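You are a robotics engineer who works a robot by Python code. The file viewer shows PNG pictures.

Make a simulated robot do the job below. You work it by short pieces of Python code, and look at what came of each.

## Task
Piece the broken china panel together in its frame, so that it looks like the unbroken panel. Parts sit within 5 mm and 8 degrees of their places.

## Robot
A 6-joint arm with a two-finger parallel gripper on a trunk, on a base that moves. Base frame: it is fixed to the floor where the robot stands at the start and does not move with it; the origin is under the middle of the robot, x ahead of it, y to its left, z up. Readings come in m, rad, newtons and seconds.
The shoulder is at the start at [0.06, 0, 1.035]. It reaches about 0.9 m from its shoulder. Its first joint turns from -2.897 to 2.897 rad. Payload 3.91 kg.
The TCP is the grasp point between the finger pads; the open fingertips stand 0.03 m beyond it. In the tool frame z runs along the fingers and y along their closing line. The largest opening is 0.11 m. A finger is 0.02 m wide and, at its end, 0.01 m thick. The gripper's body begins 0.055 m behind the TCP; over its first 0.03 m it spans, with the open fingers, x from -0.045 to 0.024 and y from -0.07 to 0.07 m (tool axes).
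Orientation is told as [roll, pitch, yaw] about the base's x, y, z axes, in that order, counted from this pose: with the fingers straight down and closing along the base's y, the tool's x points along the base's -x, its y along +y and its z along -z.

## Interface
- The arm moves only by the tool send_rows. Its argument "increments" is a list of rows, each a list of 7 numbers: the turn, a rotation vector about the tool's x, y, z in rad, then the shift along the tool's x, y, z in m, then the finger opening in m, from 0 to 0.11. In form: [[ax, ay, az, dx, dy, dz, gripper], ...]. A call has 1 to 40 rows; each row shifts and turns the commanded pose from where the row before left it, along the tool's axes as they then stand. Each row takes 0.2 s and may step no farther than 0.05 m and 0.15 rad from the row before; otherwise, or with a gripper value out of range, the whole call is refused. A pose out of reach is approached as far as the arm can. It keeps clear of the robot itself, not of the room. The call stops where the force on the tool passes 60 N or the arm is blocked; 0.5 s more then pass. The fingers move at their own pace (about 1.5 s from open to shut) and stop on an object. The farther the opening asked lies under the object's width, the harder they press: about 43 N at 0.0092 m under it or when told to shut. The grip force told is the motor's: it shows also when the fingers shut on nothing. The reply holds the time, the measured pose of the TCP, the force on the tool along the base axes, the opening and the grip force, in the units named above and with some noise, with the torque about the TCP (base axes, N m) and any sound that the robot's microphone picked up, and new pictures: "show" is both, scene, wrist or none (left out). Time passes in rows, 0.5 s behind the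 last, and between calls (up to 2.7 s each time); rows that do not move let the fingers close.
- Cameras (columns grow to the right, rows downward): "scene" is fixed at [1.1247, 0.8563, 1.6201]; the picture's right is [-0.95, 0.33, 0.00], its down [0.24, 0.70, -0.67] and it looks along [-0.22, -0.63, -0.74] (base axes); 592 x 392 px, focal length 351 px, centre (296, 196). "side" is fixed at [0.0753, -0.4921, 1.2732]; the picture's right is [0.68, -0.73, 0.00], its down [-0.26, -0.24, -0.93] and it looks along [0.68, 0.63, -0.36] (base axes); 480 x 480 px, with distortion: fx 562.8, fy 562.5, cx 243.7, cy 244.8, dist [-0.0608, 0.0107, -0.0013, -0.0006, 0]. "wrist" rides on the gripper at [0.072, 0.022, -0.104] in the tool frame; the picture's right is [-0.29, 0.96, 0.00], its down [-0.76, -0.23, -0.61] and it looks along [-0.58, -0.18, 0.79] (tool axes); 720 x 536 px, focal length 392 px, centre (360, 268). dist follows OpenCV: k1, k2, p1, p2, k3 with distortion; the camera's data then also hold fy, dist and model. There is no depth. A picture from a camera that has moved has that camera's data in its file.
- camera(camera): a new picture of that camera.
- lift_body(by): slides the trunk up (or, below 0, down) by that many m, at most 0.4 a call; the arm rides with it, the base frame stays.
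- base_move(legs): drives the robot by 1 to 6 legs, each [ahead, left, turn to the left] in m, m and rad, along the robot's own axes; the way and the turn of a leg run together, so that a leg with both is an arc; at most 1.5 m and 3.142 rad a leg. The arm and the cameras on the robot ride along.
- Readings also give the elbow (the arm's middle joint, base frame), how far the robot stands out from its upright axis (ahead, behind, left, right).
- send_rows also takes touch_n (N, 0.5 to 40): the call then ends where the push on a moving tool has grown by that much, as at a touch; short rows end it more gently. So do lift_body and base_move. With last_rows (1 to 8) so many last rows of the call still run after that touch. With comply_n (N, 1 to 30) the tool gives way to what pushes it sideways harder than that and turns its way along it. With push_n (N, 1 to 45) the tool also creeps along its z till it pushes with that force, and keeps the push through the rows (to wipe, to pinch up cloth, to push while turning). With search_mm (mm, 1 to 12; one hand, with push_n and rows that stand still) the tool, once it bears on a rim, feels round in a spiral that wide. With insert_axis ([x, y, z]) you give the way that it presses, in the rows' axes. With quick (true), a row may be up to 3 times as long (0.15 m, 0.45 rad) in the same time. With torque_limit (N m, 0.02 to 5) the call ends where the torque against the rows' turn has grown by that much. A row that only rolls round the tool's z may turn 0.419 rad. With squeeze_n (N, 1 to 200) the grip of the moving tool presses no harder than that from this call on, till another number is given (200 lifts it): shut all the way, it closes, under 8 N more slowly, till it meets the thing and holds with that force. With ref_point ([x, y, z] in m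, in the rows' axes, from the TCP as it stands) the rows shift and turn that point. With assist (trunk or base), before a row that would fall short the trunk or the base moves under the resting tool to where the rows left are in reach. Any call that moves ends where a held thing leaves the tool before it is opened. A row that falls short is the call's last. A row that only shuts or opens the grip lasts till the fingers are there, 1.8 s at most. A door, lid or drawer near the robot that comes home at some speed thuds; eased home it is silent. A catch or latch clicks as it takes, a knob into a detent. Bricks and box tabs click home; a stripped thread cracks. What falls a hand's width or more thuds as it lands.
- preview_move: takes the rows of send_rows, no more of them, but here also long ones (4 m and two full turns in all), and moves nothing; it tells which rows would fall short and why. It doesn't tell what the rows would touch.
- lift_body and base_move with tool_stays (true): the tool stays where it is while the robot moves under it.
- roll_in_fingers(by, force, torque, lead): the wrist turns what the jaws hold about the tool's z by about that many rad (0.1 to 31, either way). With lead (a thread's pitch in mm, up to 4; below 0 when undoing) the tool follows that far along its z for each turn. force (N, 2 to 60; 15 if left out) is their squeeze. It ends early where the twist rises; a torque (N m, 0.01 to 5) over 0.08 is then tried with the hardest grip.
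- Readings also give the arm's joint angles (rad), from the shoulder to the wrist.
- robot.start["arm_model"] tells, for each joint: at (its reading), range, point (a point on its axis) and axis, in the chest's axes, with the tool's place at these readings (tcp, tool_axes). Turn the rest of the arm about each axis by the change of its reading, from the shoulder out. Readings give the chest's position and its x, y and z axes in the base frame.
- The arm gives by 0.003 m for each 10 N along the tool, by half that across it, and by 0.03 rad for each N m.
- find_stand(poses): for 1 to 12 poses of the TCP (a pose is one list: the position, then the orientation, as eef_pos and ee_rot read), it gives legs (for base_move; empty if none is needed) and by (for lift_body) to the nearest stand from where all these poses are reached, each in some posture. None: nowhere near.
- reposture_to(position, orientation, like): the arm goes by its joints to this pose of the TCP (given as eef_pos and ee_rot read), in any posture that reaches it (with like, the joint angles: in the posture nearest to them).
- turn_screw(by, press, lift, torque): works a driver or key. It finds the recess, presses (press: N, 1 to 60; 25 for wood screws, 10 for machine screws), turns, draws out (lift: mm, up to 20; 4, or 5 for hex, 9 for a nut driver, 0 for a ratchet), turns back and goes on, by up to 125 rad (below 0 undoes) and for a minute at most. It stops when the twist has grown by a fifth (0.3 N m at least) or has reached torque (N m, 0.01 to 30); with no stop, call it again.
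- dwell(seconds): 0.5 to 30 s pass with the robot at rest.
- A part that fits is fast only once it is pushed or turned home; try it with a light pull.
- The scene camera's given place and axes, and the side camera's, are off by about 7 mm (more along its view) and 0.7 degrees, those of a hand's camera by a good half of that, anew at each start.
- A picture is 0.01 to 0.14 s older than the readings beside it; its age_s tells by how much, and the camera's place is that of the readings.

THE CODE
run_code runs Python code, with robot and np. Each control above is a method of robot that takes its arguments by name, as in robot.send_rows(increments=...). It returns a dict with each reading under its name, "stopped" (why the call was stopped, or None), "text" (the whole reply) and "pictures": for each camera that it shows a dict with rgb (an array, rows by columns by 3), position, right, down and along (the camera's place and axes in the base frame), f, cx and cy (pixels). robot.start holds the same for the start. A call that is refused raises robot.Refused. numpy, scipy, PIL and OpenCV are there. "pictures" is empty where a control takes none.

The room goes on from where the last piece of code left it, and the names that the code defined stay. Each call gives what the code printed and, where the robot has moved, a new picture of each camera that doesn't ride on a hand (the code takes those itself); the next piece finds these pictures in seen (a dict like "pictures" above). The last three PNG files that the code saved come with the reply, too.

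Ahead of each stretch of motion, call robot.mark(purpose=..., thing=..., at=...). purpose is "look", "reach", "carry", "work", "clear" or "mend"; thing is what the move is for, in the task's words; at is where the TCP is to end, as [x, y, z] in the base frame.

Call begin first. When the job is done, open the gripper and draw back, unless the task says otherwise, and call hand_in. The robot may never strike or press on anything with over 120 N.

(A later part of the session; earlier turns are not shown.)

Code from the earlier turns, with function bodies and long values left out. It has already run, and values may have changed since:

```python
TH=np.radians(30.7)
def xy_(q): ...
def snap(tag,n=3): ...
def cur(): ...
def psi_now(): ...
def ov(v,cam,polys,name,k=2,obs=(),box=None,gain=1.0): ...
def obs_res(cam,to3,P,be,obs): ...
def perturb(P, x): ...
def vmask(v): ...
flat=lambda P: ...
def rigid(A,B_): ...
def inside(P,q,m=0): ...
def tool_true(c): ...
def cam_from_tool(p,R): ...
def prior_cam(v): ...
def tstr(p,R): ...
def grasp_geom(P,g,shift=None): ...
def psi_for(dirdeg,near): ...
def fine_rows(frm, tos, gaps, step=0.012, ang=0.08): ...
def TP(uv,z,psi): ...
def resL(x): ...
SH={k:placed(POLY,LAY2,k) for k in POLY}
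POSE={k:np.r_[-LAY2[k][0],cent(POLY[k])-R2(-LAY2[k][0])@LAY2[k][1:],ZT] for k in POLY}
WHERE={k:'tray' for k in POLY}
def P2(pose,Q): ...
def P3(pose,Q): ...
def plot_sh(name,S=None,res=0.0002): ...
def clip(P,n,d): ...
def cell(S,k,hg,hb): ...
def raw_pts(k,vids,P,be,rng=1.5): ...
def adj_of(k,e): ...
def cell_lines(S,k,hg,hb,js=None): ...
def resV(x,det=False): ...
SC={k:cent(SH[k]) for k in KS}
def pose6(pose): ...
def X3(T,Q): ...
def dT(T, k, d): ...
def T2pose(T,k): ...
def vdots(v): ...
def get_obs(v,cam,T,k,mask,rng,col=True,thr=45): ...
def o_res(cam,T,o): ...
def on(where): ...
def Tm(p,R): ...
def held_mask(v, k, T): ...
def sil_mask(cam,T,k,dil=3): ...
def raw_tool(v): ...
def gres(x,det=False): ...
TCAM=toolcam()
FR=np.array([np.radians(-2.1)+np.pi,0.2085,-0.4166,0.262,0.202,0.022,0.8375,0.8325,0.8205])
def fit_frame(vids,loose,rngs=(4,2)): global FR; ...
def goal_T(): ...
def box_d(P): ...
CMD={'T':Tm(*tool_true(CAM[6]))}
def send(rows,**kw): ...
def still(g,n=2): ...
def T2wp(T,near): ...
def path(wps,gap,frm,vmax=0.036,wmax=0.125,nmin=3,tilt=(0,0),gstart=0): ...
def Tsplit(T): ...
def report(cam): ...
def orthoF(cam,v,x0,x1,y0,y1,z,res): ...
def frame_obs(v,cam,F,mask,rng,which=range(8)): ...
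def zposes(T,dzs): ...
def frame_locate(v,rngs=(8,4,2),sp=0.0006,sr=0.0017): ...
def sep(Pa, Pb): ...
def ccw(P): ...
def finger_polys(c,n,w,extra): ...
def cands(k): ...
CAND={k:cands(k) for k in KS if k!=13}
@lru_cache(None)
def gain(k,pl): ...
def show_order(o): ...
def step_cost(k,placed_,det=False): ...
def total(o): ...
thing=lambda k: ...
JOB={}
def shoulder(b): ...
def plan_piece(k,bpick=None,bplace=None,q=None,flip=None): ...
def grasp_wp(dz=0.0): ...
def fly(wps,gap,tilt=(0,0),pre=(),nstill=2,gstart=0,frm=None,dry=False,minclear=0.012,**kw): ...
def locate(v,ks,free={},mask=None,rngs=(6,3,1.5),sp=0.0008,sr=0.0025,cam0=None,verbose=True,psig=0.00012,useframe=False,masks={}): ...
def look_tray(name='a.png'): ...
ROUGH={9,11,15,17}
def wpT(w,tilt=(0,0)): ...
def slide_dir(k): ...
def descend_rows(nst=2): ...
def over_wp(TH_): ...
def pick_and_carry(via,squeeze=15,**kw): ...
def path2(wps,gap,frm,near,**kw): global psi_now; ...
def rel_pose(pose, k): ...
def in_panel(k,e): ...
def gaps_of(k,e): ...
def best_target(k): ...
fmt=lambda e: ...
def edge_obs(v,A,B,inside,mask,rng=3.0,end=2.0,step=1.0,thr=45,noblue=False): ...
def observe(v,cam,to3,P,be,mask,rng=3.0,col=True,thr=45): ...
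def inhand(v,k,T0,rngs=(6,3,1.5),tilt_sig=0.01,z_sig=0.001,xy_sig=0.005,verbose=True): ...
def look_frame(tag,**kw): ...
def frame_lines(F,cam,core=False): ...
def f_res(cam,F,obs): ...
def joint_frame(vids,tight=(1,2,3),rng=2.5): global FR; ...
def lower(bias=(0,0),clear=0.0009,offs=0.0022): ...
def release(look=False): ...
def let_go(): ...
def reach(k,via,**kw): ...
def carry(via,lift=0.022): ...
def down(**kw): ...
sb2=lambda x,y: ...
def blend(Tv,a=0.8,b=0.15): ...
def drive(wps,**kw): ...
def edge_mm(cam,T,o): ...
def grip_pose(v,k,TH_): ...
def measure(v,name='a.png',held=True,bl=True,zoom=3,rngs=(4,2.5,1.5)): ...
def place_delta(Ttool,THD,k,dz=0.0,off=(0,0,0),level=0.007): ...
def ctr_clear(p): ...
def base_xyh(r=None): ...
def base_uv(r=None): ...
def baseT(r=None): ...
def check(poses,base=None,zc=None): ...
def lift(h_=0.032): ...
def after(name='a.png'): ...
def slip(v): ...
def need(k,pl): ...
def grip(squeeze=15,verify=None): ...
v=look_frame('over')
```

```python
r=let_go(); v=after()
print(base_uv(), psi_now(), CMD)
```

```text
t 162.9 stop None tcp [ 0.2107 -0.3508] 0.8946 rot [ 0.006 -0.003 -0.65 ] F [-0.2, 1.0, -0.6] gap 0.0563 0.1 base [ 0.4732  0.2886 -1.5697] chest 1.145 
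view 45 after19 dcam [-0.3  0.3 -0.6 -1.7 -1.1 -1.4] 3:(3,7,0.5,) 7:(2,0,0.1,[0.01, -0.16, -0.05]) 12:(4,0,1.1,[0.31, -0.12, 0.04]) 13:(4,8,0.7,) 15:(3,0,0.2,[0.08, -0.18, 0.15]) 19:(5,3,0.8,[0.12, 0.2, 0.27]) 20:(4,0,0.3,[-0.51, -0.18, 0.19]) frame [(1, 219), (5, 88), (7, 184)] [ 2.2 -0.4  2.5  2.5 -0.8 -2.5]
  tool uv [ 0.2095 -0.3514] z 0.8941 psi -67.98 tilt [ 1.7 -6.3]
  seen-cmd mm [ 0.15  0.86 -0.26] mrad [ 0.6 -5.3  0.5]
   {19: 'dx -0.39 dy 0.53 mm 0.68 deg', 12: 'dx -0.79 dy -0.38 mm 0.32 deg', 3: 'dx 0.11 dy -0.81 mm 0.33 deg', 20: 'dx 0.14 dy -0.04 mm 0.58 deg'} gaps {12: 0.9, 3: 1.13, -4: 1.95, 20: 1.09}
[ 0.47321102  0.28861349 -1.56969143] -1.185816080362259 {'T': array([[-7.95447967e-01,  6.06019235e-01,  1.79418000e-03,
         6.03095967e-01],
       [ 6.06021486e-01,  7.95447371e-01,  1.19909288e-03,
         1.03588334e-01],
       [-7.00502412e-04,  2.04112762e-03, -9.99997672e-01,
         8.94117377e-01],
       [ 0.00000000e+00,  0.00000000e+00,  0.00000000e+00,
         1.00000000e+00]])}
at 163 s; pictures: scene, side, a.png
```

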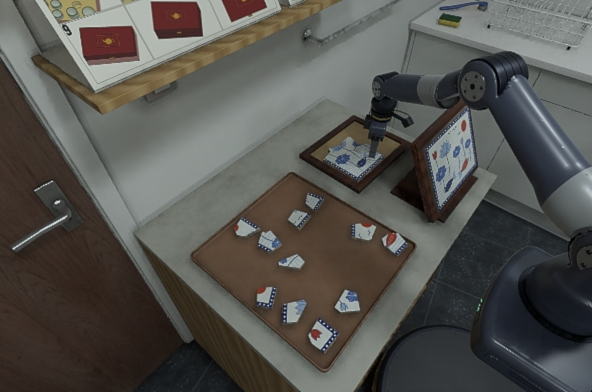

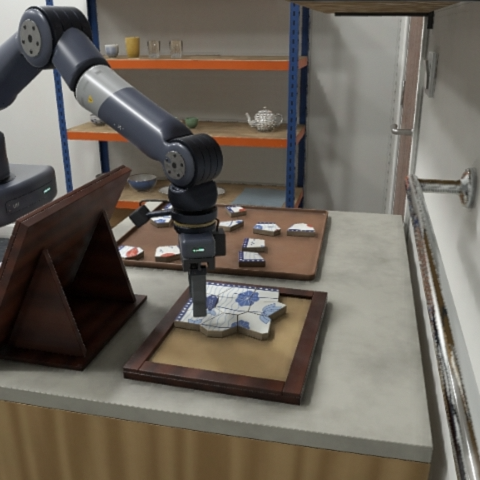

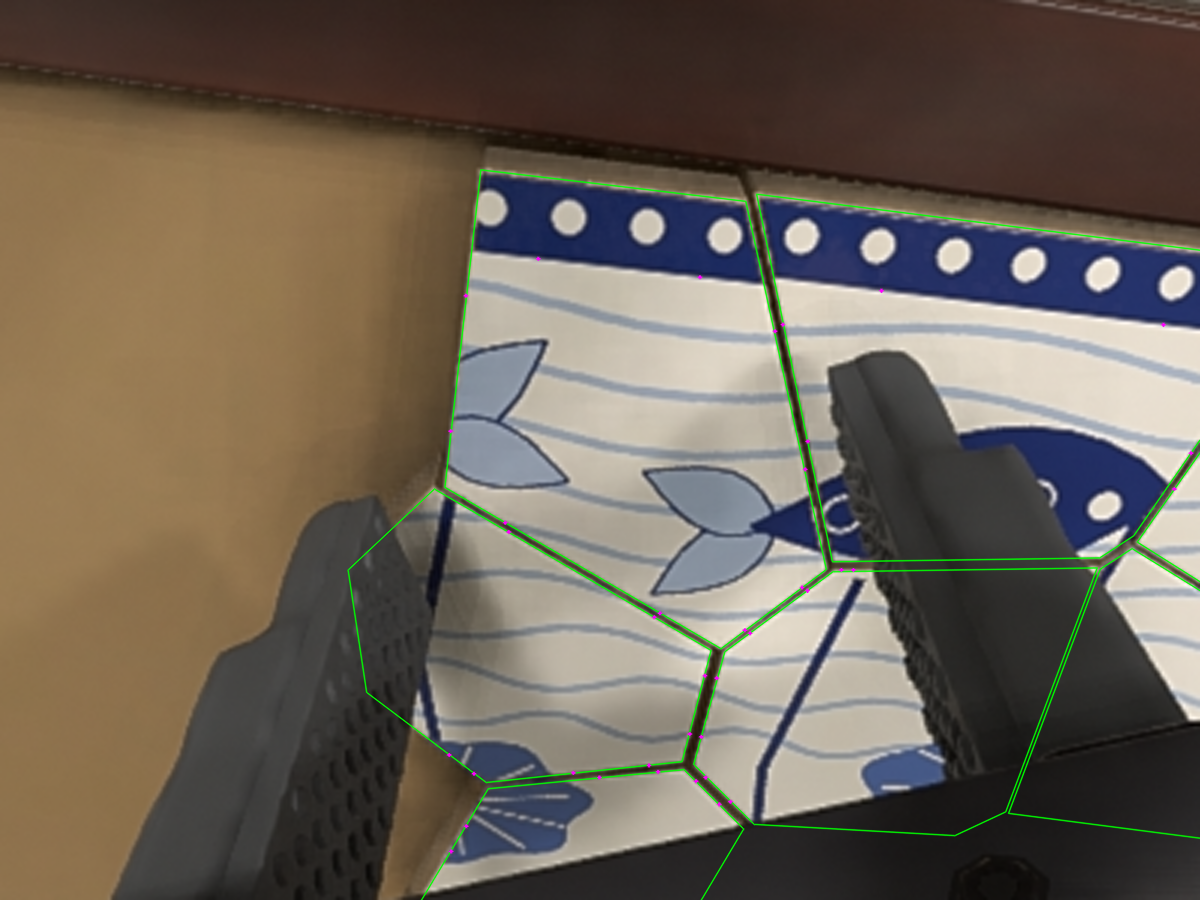

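```python
import inspect
print(CAND[4][0].keys())
pl=set(on('frame'))
for k in [2,10,4,18,14]:
    print(k,[(q['kind'],round(q['w']*1e3,1),round(q['cost'],2),q['tray'],q['blk'],round(q['rim']*1e3,1)) for q in sorted(CAND[k],key=lambda q:q['cost'])[:8]])
```

```text
dict_keys(['k', 'c', 'n', 'w', 'cost', 'kind', 's', 'blk', 'tray', 'rim'])
2 [('e2-v0', np.float64(54.1), np.float64(0.05), set(), {8, 10, 20}, np.float64(8.1)), ('e2-v0', np.float64(54.1), np.float64(0.07), set(), {8, 10, 20}, np.float64(9.4)), ('e2-v0', np.float64(54.1), np.float64(0.07), set(), {8, 10, 20}, np.float64(6.7)), ('e2-v0', np.float64(54.1), np.float64(0.09), set(), {8, 10, 20}, np.float64(10.8)), ('e0-v3', np.float64(52.9), np.float64(0.14), set(), {8, 16, 10, 15}, np.float64(-6.3)), ('e0-v3', np.float64(52.9), np.float64(0.16), set(), {8, 16, 10, 15}, np.float64(-6.6)), ('e0-v3', np.float64(52.9), np.float64(0.18), set(), {8, 16, 10, 15}, np.float64(-6.9)), ('e0-v3', np.float64(52.9), np.float64(0.22), set(), {8, 16, 10, 15}, np.float64(-7.1))]
10 [('e0-v3', np.float64(39.6), np.float64(0.44), set(), {2, 4, 14}, np.float64(118.9)), ('e3-v1', np.float64(39.6), np.float64(0.44), set(), {2, 20, 14}, np.float64(127.7)), ('e0-v3', np.float64(39.6), np.float64(0.46), set(), {2, 4, 14}, np.float64(119.9)), ('e3-v1', np.float64(39.6), np.float64(0.46), set(), {2, 20, 14}, np.float64(129.5)), ('e0-v3', np.float64(39.6), np.float64(0.48), set(), {2, 4, 14}, np.float64(117.9)), ('e3-v1', np.float64(39.6), np.float64(0.48), set(), {2, 20, 14}, np.float64(125.9)), ('e0-v3', np.float64(39.6), np.float64(0.62), set(), {2, 4, 14}, np.float64(116.9)), ('e3-v1', np.float64(39.6), np.float64(0.62), set(), {2, 20, 14}, np.float64(124.0))]
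4 [('e1-v5', np.float64(72.0), np.float64(0.04), set(), {10, 19, 14}, np.float64(-11.9)), ('e1-v5', np.float64(72.0), np.float64(0.06), set(), {10, 19, 14}, np.float64(-13.2)), ('e1-v5', np.float64(72.0), np.float64(0.06), set(), {10, 19, 14}, np.float64(-10.6)), ('e1-v5', np.float64(72.0), np.float64(0.1), set(), {10, 19, 14}, np.float64(-9.2)), ('w2-5(7)', np.float64(58.5), np.float64(0.17), set(), {10, 14}, np.float64(-1.0)), ('e1-v5', np.float64(72.0), np.float64(0.21), set(), {19, 14}, np.float64(-14.5)), ('w2-5(7)', np.float64(58.3), np.float64(0.27), set(), {10, 14}, np.float64(-1.2)), ('w2-5(7)', np.float64(58.8), np.float64(0.27), set(), {10, 14}, np.float64(-0.9))]
18 [('w1-3(18)', np.float64(46.3), np.float64(0.62), set(), {4, 14}, np.float64(38.5)), ('w0-2(19)', np.float64(49.4), np.float64(0.66), set(), {4, 14}, np.float64(14.5)), ('w1-3(18)', np.float64(45.6), np.float64(0.72), set(), {4, 14}, np.float64(40.5)), ('w1-3(18)', np.float64(46.9), np.float64(0.72), set(), {14}, np.float64(36.5)), ('w0-2(19)', np.float64(48.7), np.float64(0.76), set(), {4, 14}, np.float64(14.9)), ('w0-2(19)', np.float64(50.1), np.float64(0.76), set(), {4, 14}, np.float64(14.0)), ('w1-3(18)', np.float64(45.0), np.float64(0.82), set(), {4, 14}, np.float64(42.4)), ('w1-3(18)', np.float64(47.6), np.float64(0.82), set(), {14}, np.float64(34.5))]
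14 [('e3-v1', np.float64(60.9), np.float64(0.06), set(), {18, 17, 2, 10}, np.float64(86.7)), ('e3-v1', np.float64(60.9), np.float64(0.08), set(), {18, 17, 2, 10}, np.float64(85.8)), ('e3-v1', np.float64(60.9), np.float64(0.1), set(), {18, 17, 2, 10}, np.float64(84.8)), ('e3-v1', np.float64(60.9), np.float64(0.11), set(), {18, 17, 2, 10}, np.float64(87.7)), ('e3-v1', np.float64(60.9), np.float64(0.26), set(), {18, 17, 2, 10}, np.float64(83.9)), ('e3-v1', np.float64(60.9), np.float64(0.29), set(), {18, 17, 2, 10}, np.float64(88.6)), ('e1-v4', np.float64(56.6), np.float64(0.32), set(), {10, 18}, np.float64(103.8)), ('e2-v0', np.float64(69.0), np.float64(0.32), {17}, {17, 18, 4}, np.float64(79.9))]
at 163 s; pictures: none, as the robot has not moved
```

```python
def bxy(b): return [*xy_(np.array(b[:2])),b[2]+TH]
BP=np.array([0.29,0.289,-np.pi/2])
for k in [2,10,4,18,14]:
    plan_piece(k,bpick=None if k==2 else BP,bplace=BP)
    q=JOB['q']; 
    for ps in [JOB['psi_place']]:
        T=wpT((*P2(FR,q['c']),0.87,ps)); 
        for u in [0.26,0.29,0.32,0.37]:
            print(u,end=' '); check([Tsplit(T)],base=bxy([u,0.289,-np.pi/2]))
```

```text
2 e2-v0 w 54.1 DROP pick [ 0.685 -0.12 ] reach 0.408 place [ 0.165 -0.428] reach 0.669 
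  opts [[196.0, 0.0, -44.0, -200.0, -15.0, 100.0], [497.0, 180.0, -224.0, -20.0, 165.0, -80.0]]
0.26   check: ik err 0.0000 hand 0.138 arm 0.045 elbow 0.46 q7 1.78
0.29   check: ik err 0.0000 hand 0.138 arm 0.040 elbow 0.41 q7 1.74
0.32   check: ik err 0.0000 hand 0.138 arm 0.034 elbow 0.35 q7 1.70
0.37   check: ik err 0.0000 hand 0.138 arm 0.014 elbow 0.17 q7 1.63
10 e0-v3 w 39.6 free pick [ 0.683 -0.286] reach 0.648 place [ 0.15  -0.391] reach 0.636 
  opts [[117.0, 0.0, -59.0, -149.0, 7.0, 47.0], [1233.0, 180.0, 121.0, 31.0, -173.0, -133.0]]
0.26   check: ik err 0.0000 hand 0.106 arm 0.057 elbow 0.72 q7 0.86
0.29   check: ik err 0.0000 hand 0.106 arm 0.055 elbow 0.68 q7 0.81
0.32   check: ik err 0.0000 hand 0.106 arm 0.050 elbow 0.63 q7 0.77
0.37   check: ik err 0.0000 hand 0.106 arm 0.041 elbow 0.51 q7 0.69
4 e5-v3 w 59.9 DROP pick [ 0.475 -0.121] reach 0.396 place [ 0.167 -0.347] reach 0.589 
  opts [[103.0, 0.0, -4.0, -2.0, -58.0, -100.0], [251.0, 180.0, -184.0, -182.0, 122.0, 80.0]]
0.26   check: ik err 0.0000 hand 0.052 arm 0.054 elbow 0.99 q7 1.70
0.29   check: ik err 0.0000 hand 0.052 arm 0.053 elbow 0.96 q7 1.75
0.32   check: ik err 0.0000 hand 0.052 arm 0.051 elbow 0.93 q7 1.80
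0.37   check: ik err 0.0000 hand 0.052 arm 0.047 elbow 0.84 q7 1.88
18 w1-3(18) w 46.3 free pick [ 0.499 -0.375] reach 0.639 place [ 0.113 -0.336] reach 0.592 
  opts [[189.0, 0.0, -158.0, -173.0, 87.0, 65.0], [125.0, 180.0, 22.0, 7.0, -93.0, -115.0]]
0.26   check: ik err 0.0000 hand 0.042 arm 0.048 elbow 0.99 q7 1.95
0.29   check: ik err 0.0000 hand 0.042 arm 0.047 elbow 0.94 q7 2.00
0.32   check: ik err 0.0000 hand 0.042 arm 0.044 elbow 0.89 q7 2.05
0.37   check: ik err 0.0000 hand 0.042 arm 0.039 elbow 0.78 q7 2.12
14 e3-v1 w 60.9 free pick [ 0.682 -0.375] reach 0.720 place [ 0.109 -0.392] reach 0.647 
  opts [[420.0, 0.0, -152.0, 16.0, 95.0, -123.0], [210.0, 180.0, 28.0, -164.0, -85.0, 57.0]]
0.26   check: ik err 0.0000 hand 0.100 arm 0.053 elbow 0.66 q7 1.05
0.29   check: ik err 0.0000 hand 0.100 arm 0.048 elbow 0.60 q7 1.00
0.32   check: ik err 0.0000 hand 0.100 arm 0.042 elbow 0.53 q7 0.96
0.37   check: ik err 0.0000 hand 0.100 arm 0.027 elbow 0.36 q7 0.89
at 163 s; pictures: none, as the robot has not moved
```

```python
BP=np.array([0.28,0.289,-np.pi/2])
r=reach(2,via=[(0.42,-0.335,0.905,0.4),(0.57,-0.235,0.905,0.8)],bplace=BP); v=look_tray()
```

```text
2 e2-v0 w 54.1 DROP pick [ 0.685 -0.12 ] reach 0.408 place [ 0.165 -0.428] reach 0.667 
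  opts [[198.0, 0.0, -44.0, -200.0, -15.0, 100.0], [496.0, 180.0, -224.0, -20.0, 165.0, -80.0]]
  check: ik err 0.0000 hand 0.031 arm 0.060 elbow 0.73 q7 0.80
t 167.6 stop None tcp [ 0.6865 -0.1201] 0.8783 rot [ 0.002  0.003 -0.223] F [0.1, -0.2, 0.2] gap 0.0674 0.1 base [ 0.4735  0.2888 -1.5697] chest 1.1448 
view 46 pre2 dcam [-0.5  1.3  0.8 -1.6 -1.   0.6] 2:(5,0,0.7,) frame [] []
  tool uv [ 0.6856 -0.1193] z 0.8793 psi -43.48 tilt [0.2 1.8]
  seen-cmd mm [ 0.75  0.58 -0.11] mrad [0.2 1.8 1.2]
at 168 s; pictures: scene, side, a.png
```

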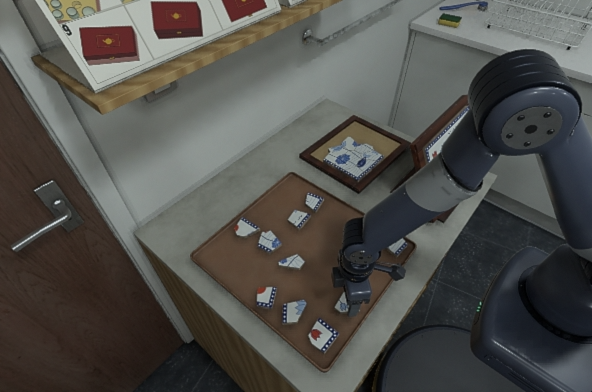

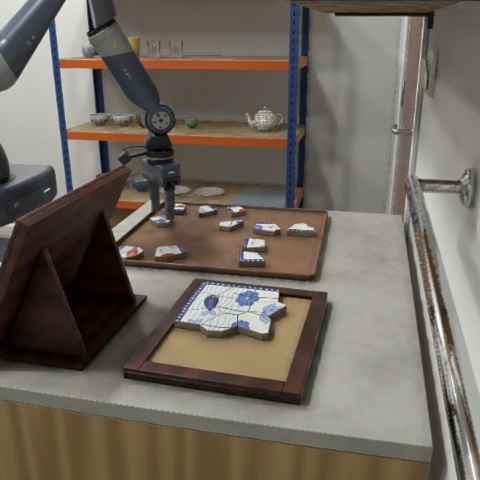

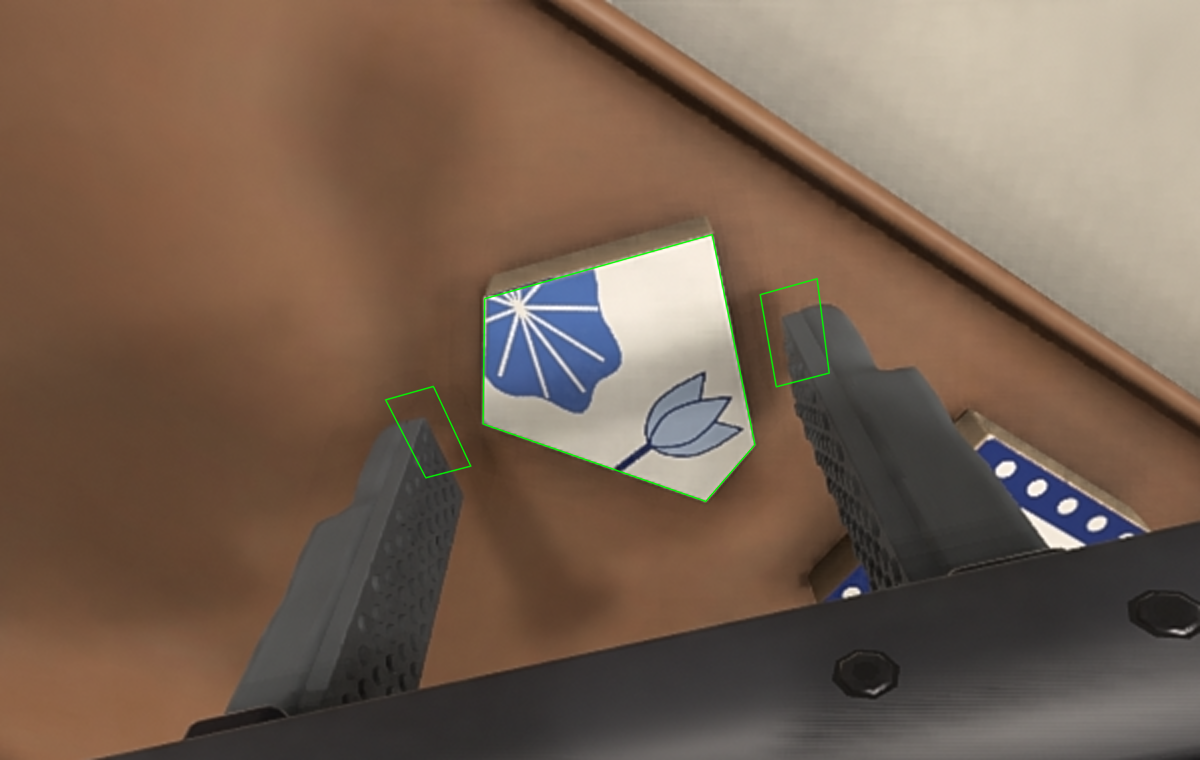

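```python
grip()
```

```text
t 168.8 stop None tcp [ 0.6846 -0.12  ] 0.8643 rot [ 0.002  0.003 -0.223] F [0.3, -0.4, -0.4] gap 0.0674 0.1 base [ 0.4735  0.2888 -1.5697] chest 1.1448 
  height error 0.63 mm
t 170.4 stop None tcp [ 0.6849 -0.1203] 0.8646 rot [-0.001 -0.001 -0.223] F [0.8, -0.4, 2.0] gap 0.0538 12.6 base [ 0.4735  0.2888 -1.5697] chest 1.1448 
view 48 grip2 dcam [-0.   0.5 -0.7 -2.7 -1.   1.2] 1:(1,1,0.8,) 2:(5,0,0.7,[-0.1, 0.32, 0.04]) frame [] []
  tool uv [ 0.6847 -0.1202] z 0.8639 psi -43.44 tilt [-3.  -0.5]
  in hand: centre [-0.    4.31 26.51] normal [-1.1 -2.8] moved on closing [-0.34 -0.37] 0.16 edges [(0, '', [-0.08, -0.1]), (1, '', [0.04, 0.03]), (2, '', [-0.0, -0.0]), (3, '', [-0.04, -0.02]), (4, '', [0.12, 0.03])]
  seen-cmd mm [-0.15 -0.15  0.52] mrad [-3.  -0.5  4. ]
  depth 3.49
at 170 s; pictures: scene, side, b.png
```

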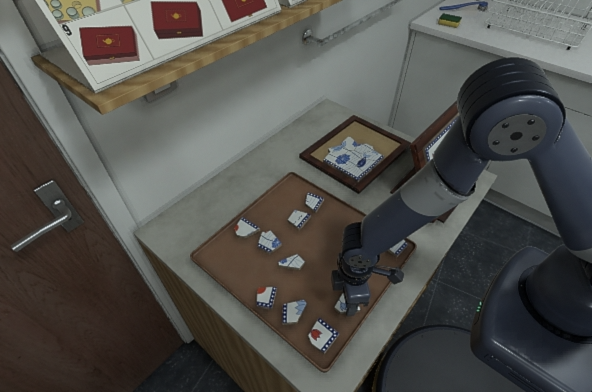

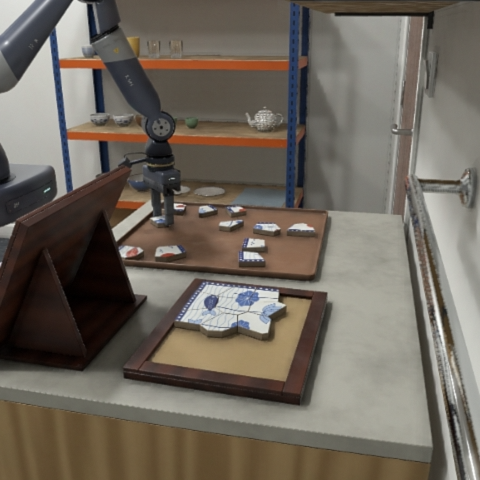

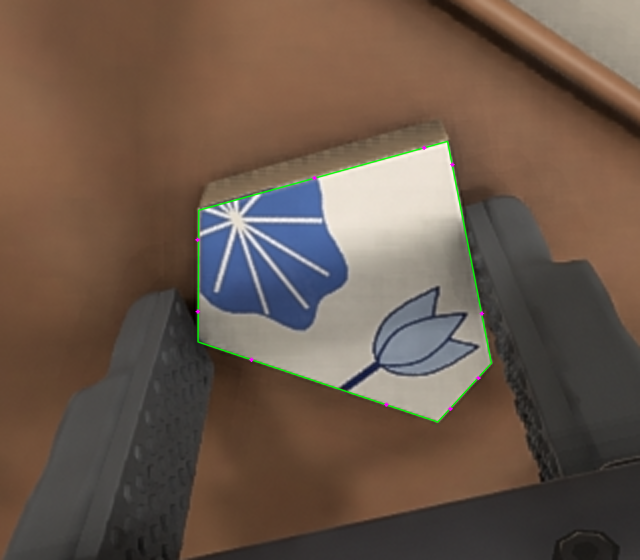

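```python
lift(); r=drive([(0.28,0.289,-90)])
r=carry([(0.49,-0.22,0.90,0.25),(0.41,-0.37,0.90,0.6)],lift=0); v=look_frame('over'); slip(v)
```

```text
t 171.7 stop None tcp [ 0.6849 -0.1197] 0.897 rot [-0.001  0.001 -0.223] F [0.4, -0.8, -1.1] gap 0.0538 12.7 base [ 0.4735  0.2888 -1.5697] chest 1.1448 
legs [[-0.0, -0.194, -0.001]] clear to top edge 0.012 umin 0.280
  easel clearance hand 0.072 arm 0.107
t 173.5 stop None tcp [ 0.4919 -0.1212] 0.897 rot [-0.001  0.001 -0.223] F [0.0, 0.0, -0.7] gap 0.0538 12.6 base [ 0.2809  0.2878 -1.5697] chest 1.1448 
  read-cmd [-0.1 -0.2  1.3]
  check: ik err 0.0000 hand 0.055 arm 0.055 elbow 0.45 q7 1.75
t 179.3 stop None tcp [ 0.1617 -0.4284] 0.8863 rot [ 1.000e-03 -4.000e-03 -2.956e+00] F [-0.5, 0.8, 0.1] gap 0.0538 12.3 base [ 0.2818  0.2891 -1.5696] chest 1.1449 
  in-hand shift 0.58 px edges 6 res 0.6 
view 49 over2 dcam [ 0.7 -1.3  0.5 -0.4  1.3 -2.1] 3:(3,3,0.6,) 12:(5,0,0.8,[-0.09, -0.0, 0.2]) 15:(6,0,0.3,) 19:(5,3,0.6,) 20:(6,0,1.1,) frame [(1, 45), (3, 30), (7, 41)] [ 0.3  0.7  0.2  0.7 -0.2 -0.4]
  tool uv [ 0.1616 -0.4297] z 0.8862 psi -200.29 tilt [-1.6  4.9]
  seen-cmd mm [-0.45 -0.78 -1.13] mrad [-2.9  4.1  1.7]
  piece dx 2.96 dy 1.50 mm 0.10 deg height 15.39 tilt [3.3 4.1] tip over tops 11.90 gaps {15: 3.66, 20: 4.21}
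  slip px 0.05 (match 0.98)
at 179 s; pictures: scene, side, a.png
```

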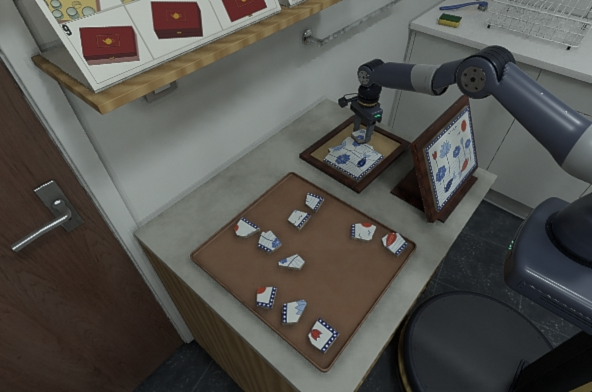

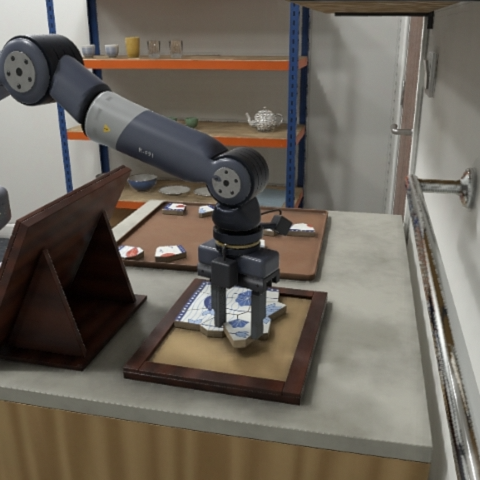

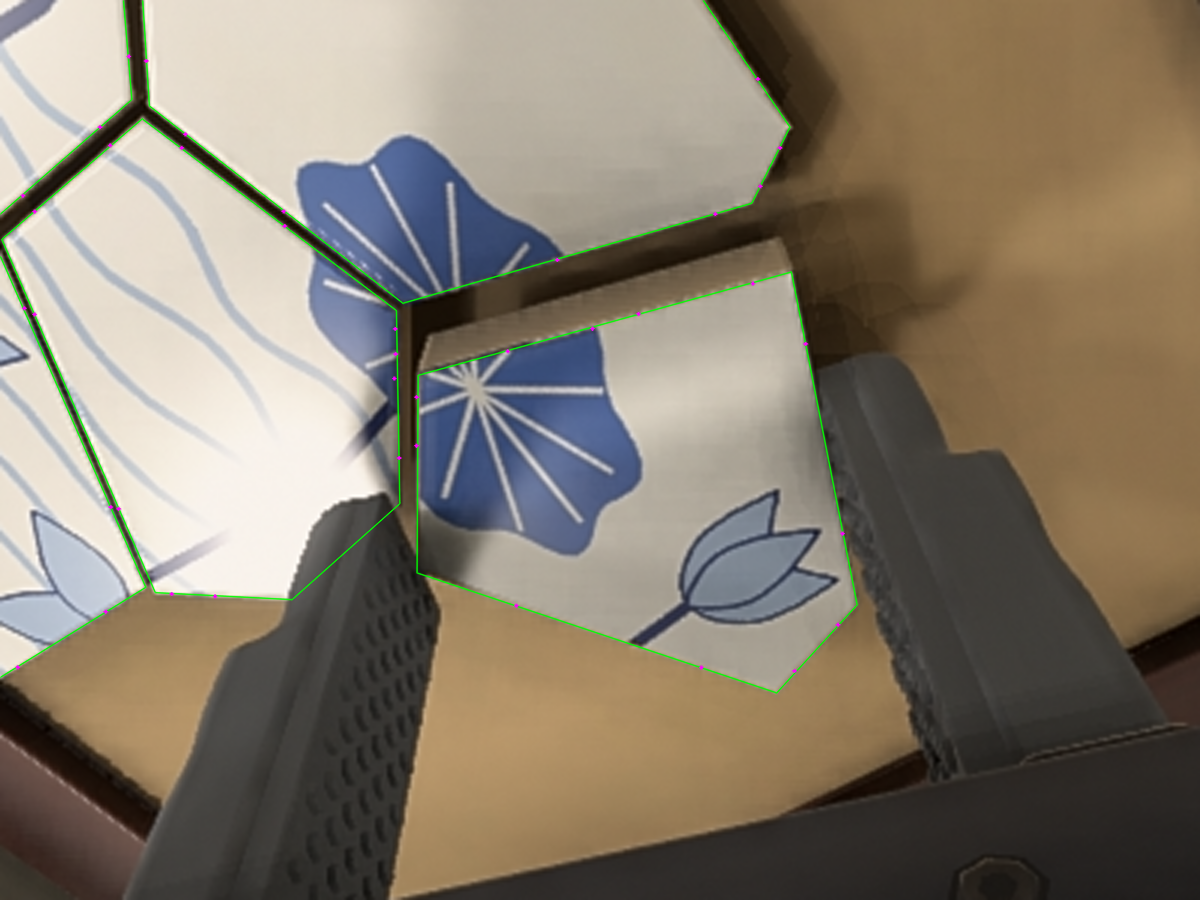

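```python
r=down()
```

```text
target dx -0.06 dy 0.01 mm 0.09 deg depth 3.49 slide [2.1 0.6] True
t 181.5 stop None tcp [ 0.1655 -0.4279] 0.8763 rot [ 1.000e-03 -4.000e-03 -2.956e+00] F [-0.5, -0.4, 0.1] gap 0.0538 12.4 base [ 0.2818  0.2891 -1.5696] chest 1.1449 
  in-hand shift 0.76 px edges 7 res 0.9 
view 50 down2 dcam [ 1.2 -0.1 -0.6 -0.   0.9 -1.9] 3:(4,2,1.0,) 11:(2,0,0.5,) 12:(6,0,0.8,) 15:(5,0,0.6,) 19:(5,3,0.7,) 20:(4,0,1.3,) frame [(7, 58)] [-0.6 -0.3]
  tool uv [ 0.1658 -0.4281] z 0.8754 psi -200.28 tilt [-0.9  5. ]
  seen-cmd mm [ 0.97  0.09 -0.05] mrad [-1.7  3.5  1.8]
  piece dx -1.19 dy -0.31 mm 0.11 deg height 4.57 tilt [3.4 3.4] tip over tops 1.08 gaps {15: 0.43, 20: 0.24}
at 182 s; pictures: scene, side, a.png
```

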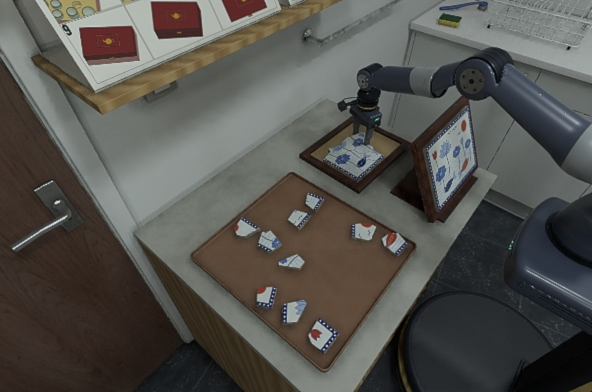

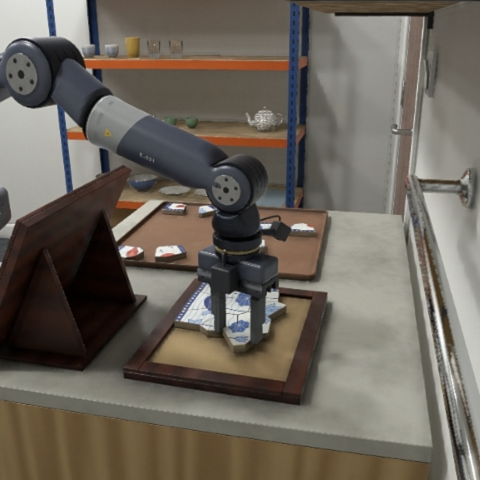

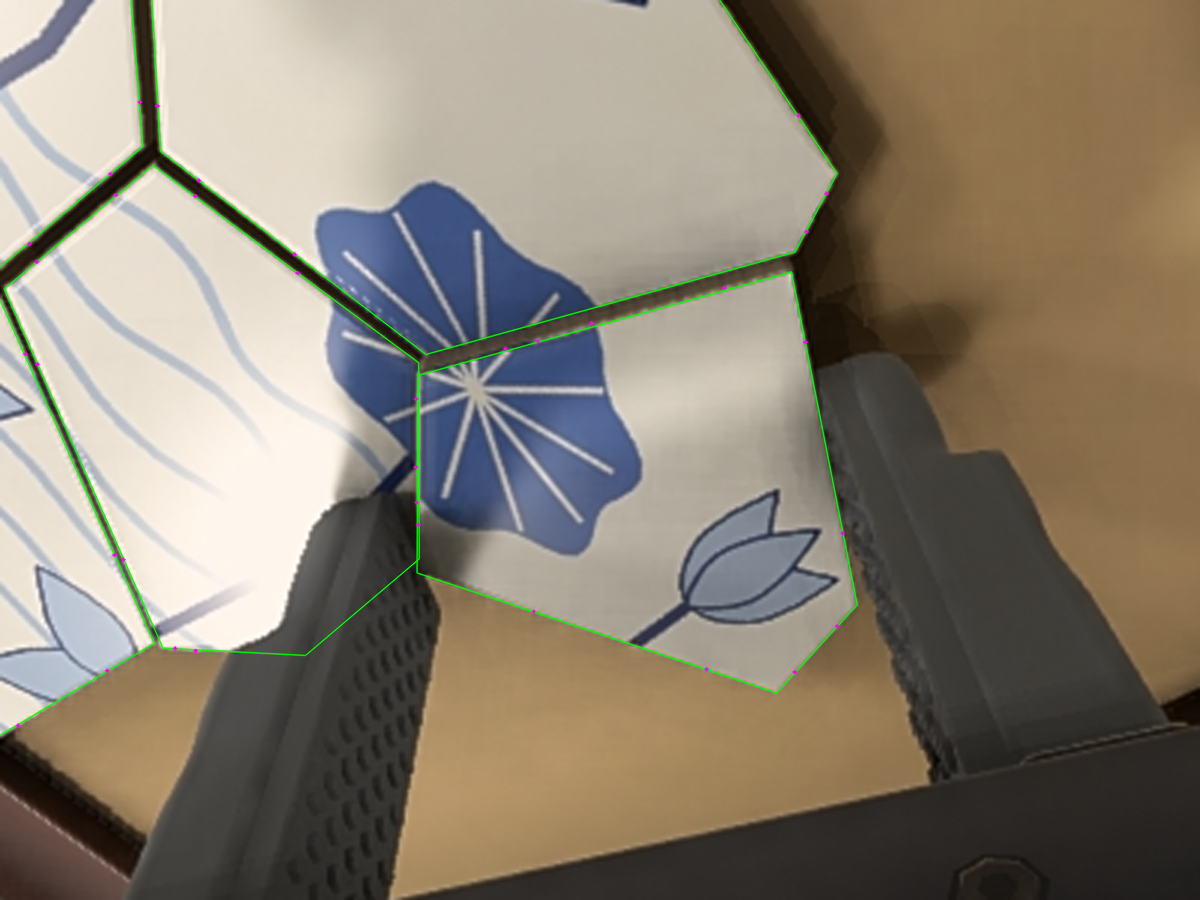

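```python
r=let_go(); v=after()
```

```text
t 183.1 stop None tcp [ 0.166  -0.4272] 0.8946 rot [ 1.000e-03 -4.000e-03 -2.956e+00] F [0.2, -0.3, 0.1] gap 0.0599 0.0 base [ 0.2819  0.2892 -1.5696] chest 1.1449 
view 51 after2 dcam [ 1.5 -1.2 -1.1 -1.2  3.2 -1.2] 2:(6,0,0.7,[-0.22, -0.07, -0.05]) 3:(3,3,0.5,) 11:(1,0,0.2,) 12:(6,0,0.4,) 15:(6,0,0.3,) 19:(5,3,0.5,) 20:(6,0,1.9,[-0.07, 0.22, 0.01]) frame [(1, 65), (3, 27), (7, 31)] [-0.4 -0.5 -1.1 -1.1 -0.7 -1. ]
  tool uv [ 0.1659 -0.4287] z 0.8937 psi -200.25 tilt [-2.1  6.3]
  seen-cmd mm [ 0.24 -0.56 -0.3 ] mrad [-2.7  4.4  2. ]
   {2: 'dx -0.97 dy -0.35 mm 0.01 deg', 15: 'dx -0.22 dy 0.12 mm -0.06 deg', 20: 'dx -0.07 dy -0.29 mm 0.58 deg'} gaps {15: 0.72, 20: 0.53}
at 183 s; pictures: scene, side, a.png
```

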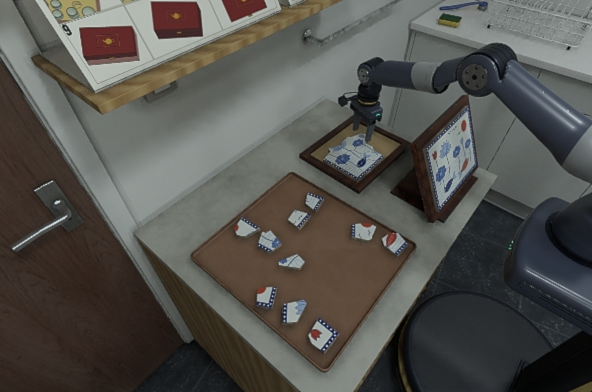

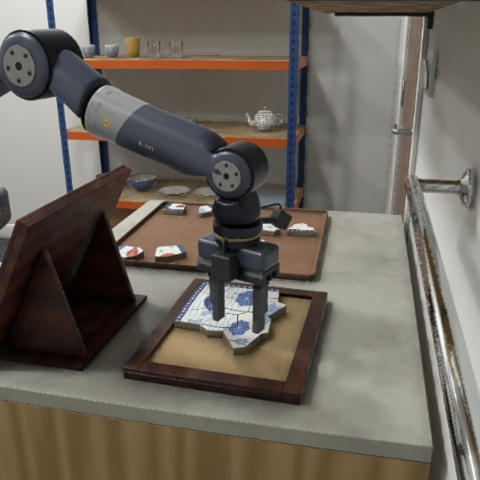

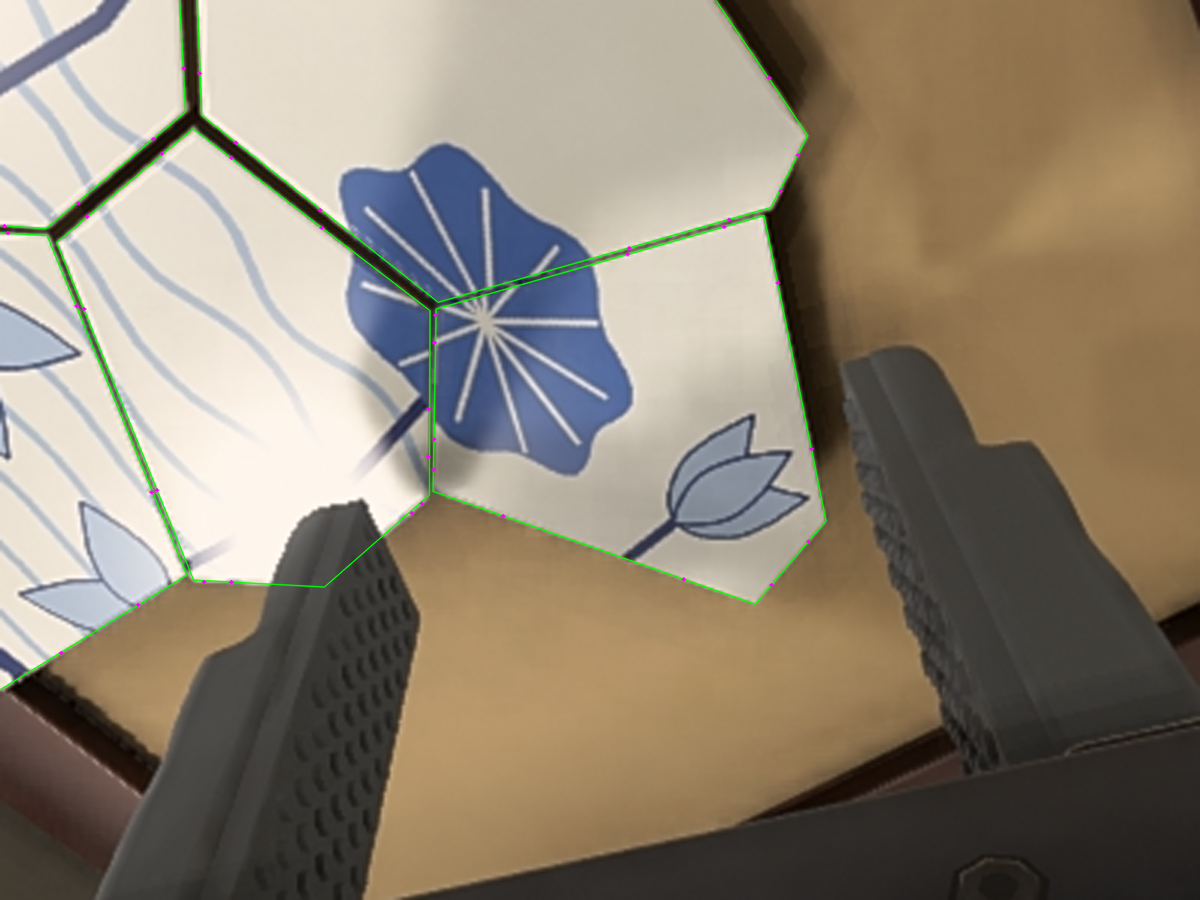

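```python
r=reach(10,via=[(0.42,-0.38,0.905,0.5)]); v=look_tray()
```

```text
10 e0-v3 w 39.6 DROP pick [ 0.683 -0.286] reach 0.653 place [ 0.15  -0.391] reach 0.634 
  opts [[157.0, 0.0, -59.0, -149.0, 7.0, 47.0], [1379.0, 180.0, 121.0, 31.0, -173.0, -133.0]]
  check: ik err 0.0000 hand 0.110 arm 0.063 elbow 0.48 q7 1.72
t 188.6 stop None tcp [ 0.6849 -0.2834] 0.8811 rot [-0.004  0.002 -0.498] F [0.0, 0.7, -0.3] gap 0.0523 0.1 base [ 0.2805  0.2875 -1.5696] chest 1.1458 
view 52 pre10 dcam [-0.1 -0.   0.5  1.9 -0.5  0.4] 5:(2,0,0.2,[0.43, 0.27, -0.03]) 9:(3,8,0.6,[-0.17, 0.01, 0.03]) 10:(5,0,1.5,) 14:(2,0,0.8,) 16:(4,5,0.4,[-0.07, -0.19, 0.06]) frame [] []
  tool uv [ 0.684  -0.2831] z 0.8807 psi -59.23 tilt [-0.3  3.4]
  seen-cmd mm [0.6  2.58 1.36] mrad [-0.3  3.4  2.1]
at 189 s; pictures: scene, side, a.png
```

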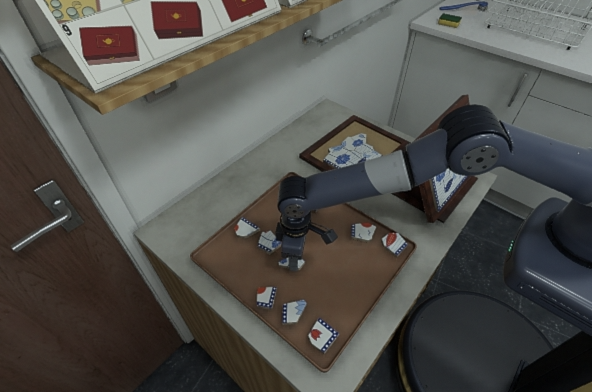

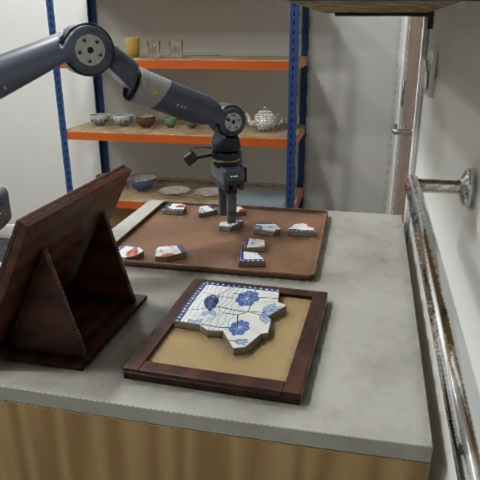

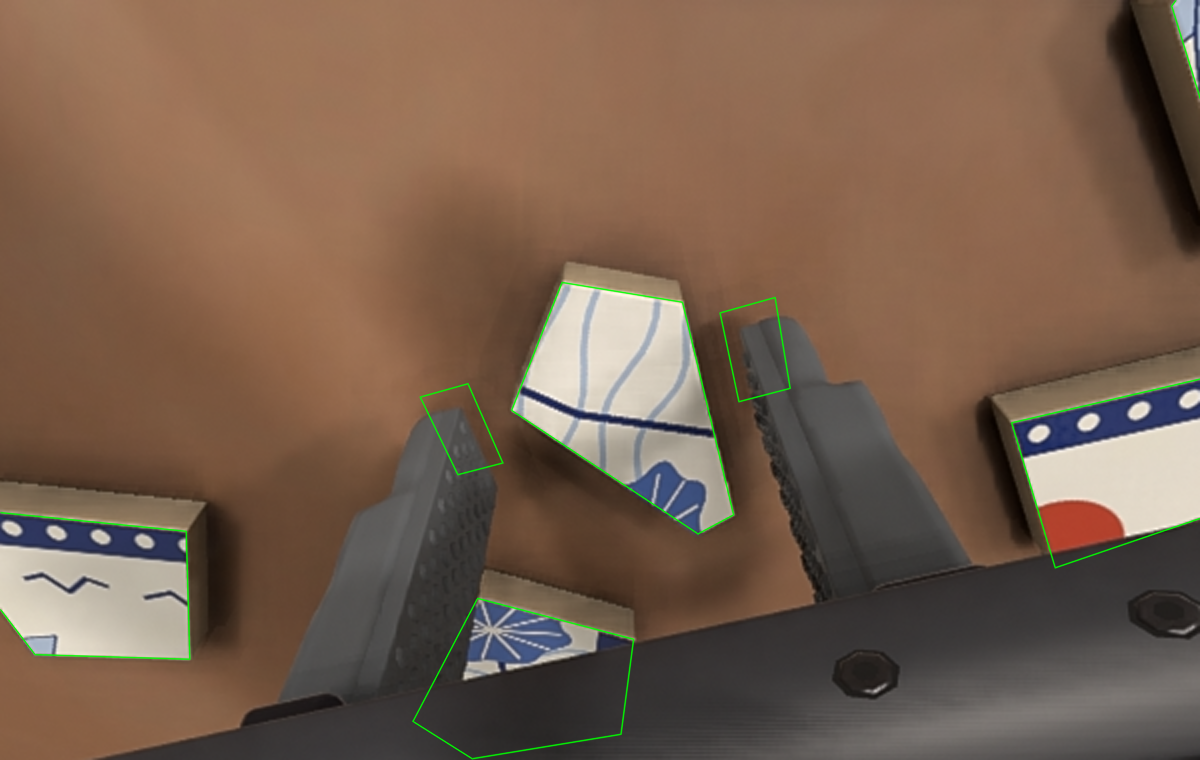

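```python
grip()
```

```text
t 190.0 stop None tcp [ 0.6815 -0.286 ] 0.8641 rot [-0.004  0.    -0.498] F [-0.5, 0.0, 0.5] gap 0.0523 0.1 base [ 0.2805  0.2875 -1.5696] chest 1.1458 
  height error 0.15 mm
t 191.5 stop None tcp [ 0.6815 -0.2857] 0.8642 rot [ 0.003  0.001 -0.497] F [0.1, -0.2, 0.6] gap 0.0392 12.3 base [ 0.2805  0.2875 -1.5696] chest 1.1458 
view 54 grip10 dcam [ 0.4  0.6 -0.   1.6  1.5 -1.2] 5:(1,0,0.1,[0.02, 0.3, -0.13]) 9:(3,4,0.6,) 10:(5,0,0.6,[-0.02, 0.83, 0.04]) 16:(4,5,0.3,[-0.01, -0.17, 0.05]) frame [] []
  tool uv [ 0.6826 -0.2856] z 0.8639 psi -59.27 tilt [5.1 1.3]
  in hand: centre [-6.93  4.57 26.5 ] normal [3.6 3.8] moved on closing [-0.45 -0.64] 0.39 edges [(0, '', [0.04, -0.09]), (1, '', [0.21, 0.01]), (2, '', [-0.02, 0.0]), (3, '', [-0.02, 0.08]), (4, '', [0.06, 0.02])]
  seen-cmd mm [-0.86  0.08  0.51] mrad [5.1 1.3 0.5]
  depth 3.50
at 192 s; pictures: scene, side, b.png
```

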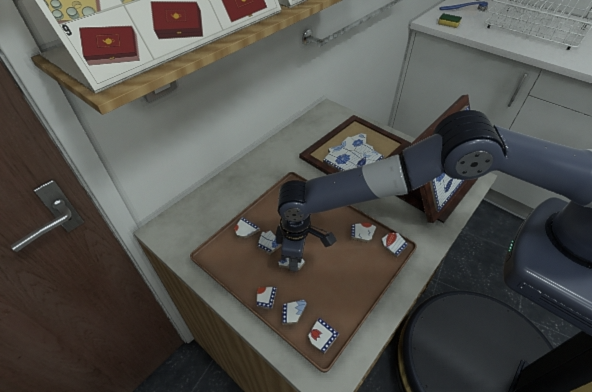

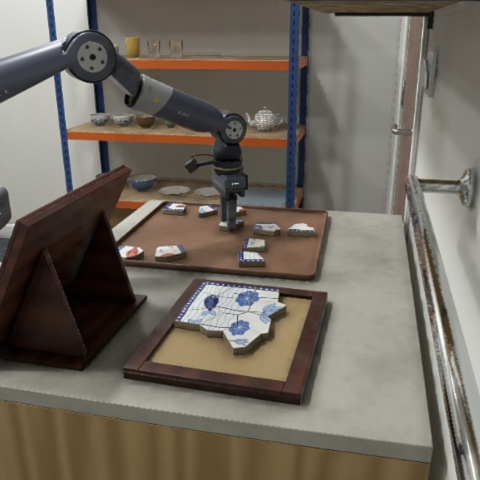

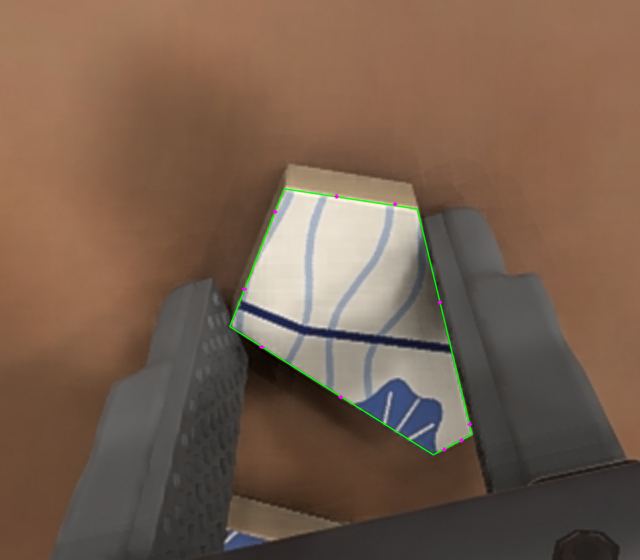

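```python
r=carry([(0.60,-0.32,0.898,0.15),(0.41,-0.37,0.90,0.55)]); v=look_frame('over'); slip(v)
```

```text
check: ik err 0.0000 hand 0.104 arm 0.069 elbow 0.58 q7 0.83
t 196.6 stop None tcp [ 0.1481 -0.3923] 0.8858 rot [-0.005  0.003 -2.069] F [0.9, 0.3, 0.1] gap 0.0391 12.7 base [ 0.2808  0.2896 -1.5696] chest 1.1444 
  in-hand shift 0.97 px edges 6 res 0.3 SLIP?
view 55 over10 dcam [-0.6 -0.1  1.8  0.3 -2.6 -0.3] 2:(5,0,0.7,) 15:(6,0,1.4,) 19:(3,0,0.5,) 20:(6,0,1.1,[-0.19, 0.01, -0.18]) frame [(1, 74), (3, 73), (7, 41)] [ 0.9  0.6 -1.3 -1.5 -0.3 -0.8]
  tool uv [ 0.1473 -0.3918] z 0.8870 psi -149.35 tilt [ 6.4 -1. ]
  seen-cmd mm [-1.42 -1.9  -0.25] mrad [5.7 1.6 4.9]
  piece dx 3.62 dy 0.74 mm 0.28 deg height 16.21 tilt [ 4.1 -5.1] tip over tops 12.76 gaps {2: 2.87, 20: 4.92}
  slip px 0.05 (match 0.99)
at 197 s; pictures: scene, side, a.png
```

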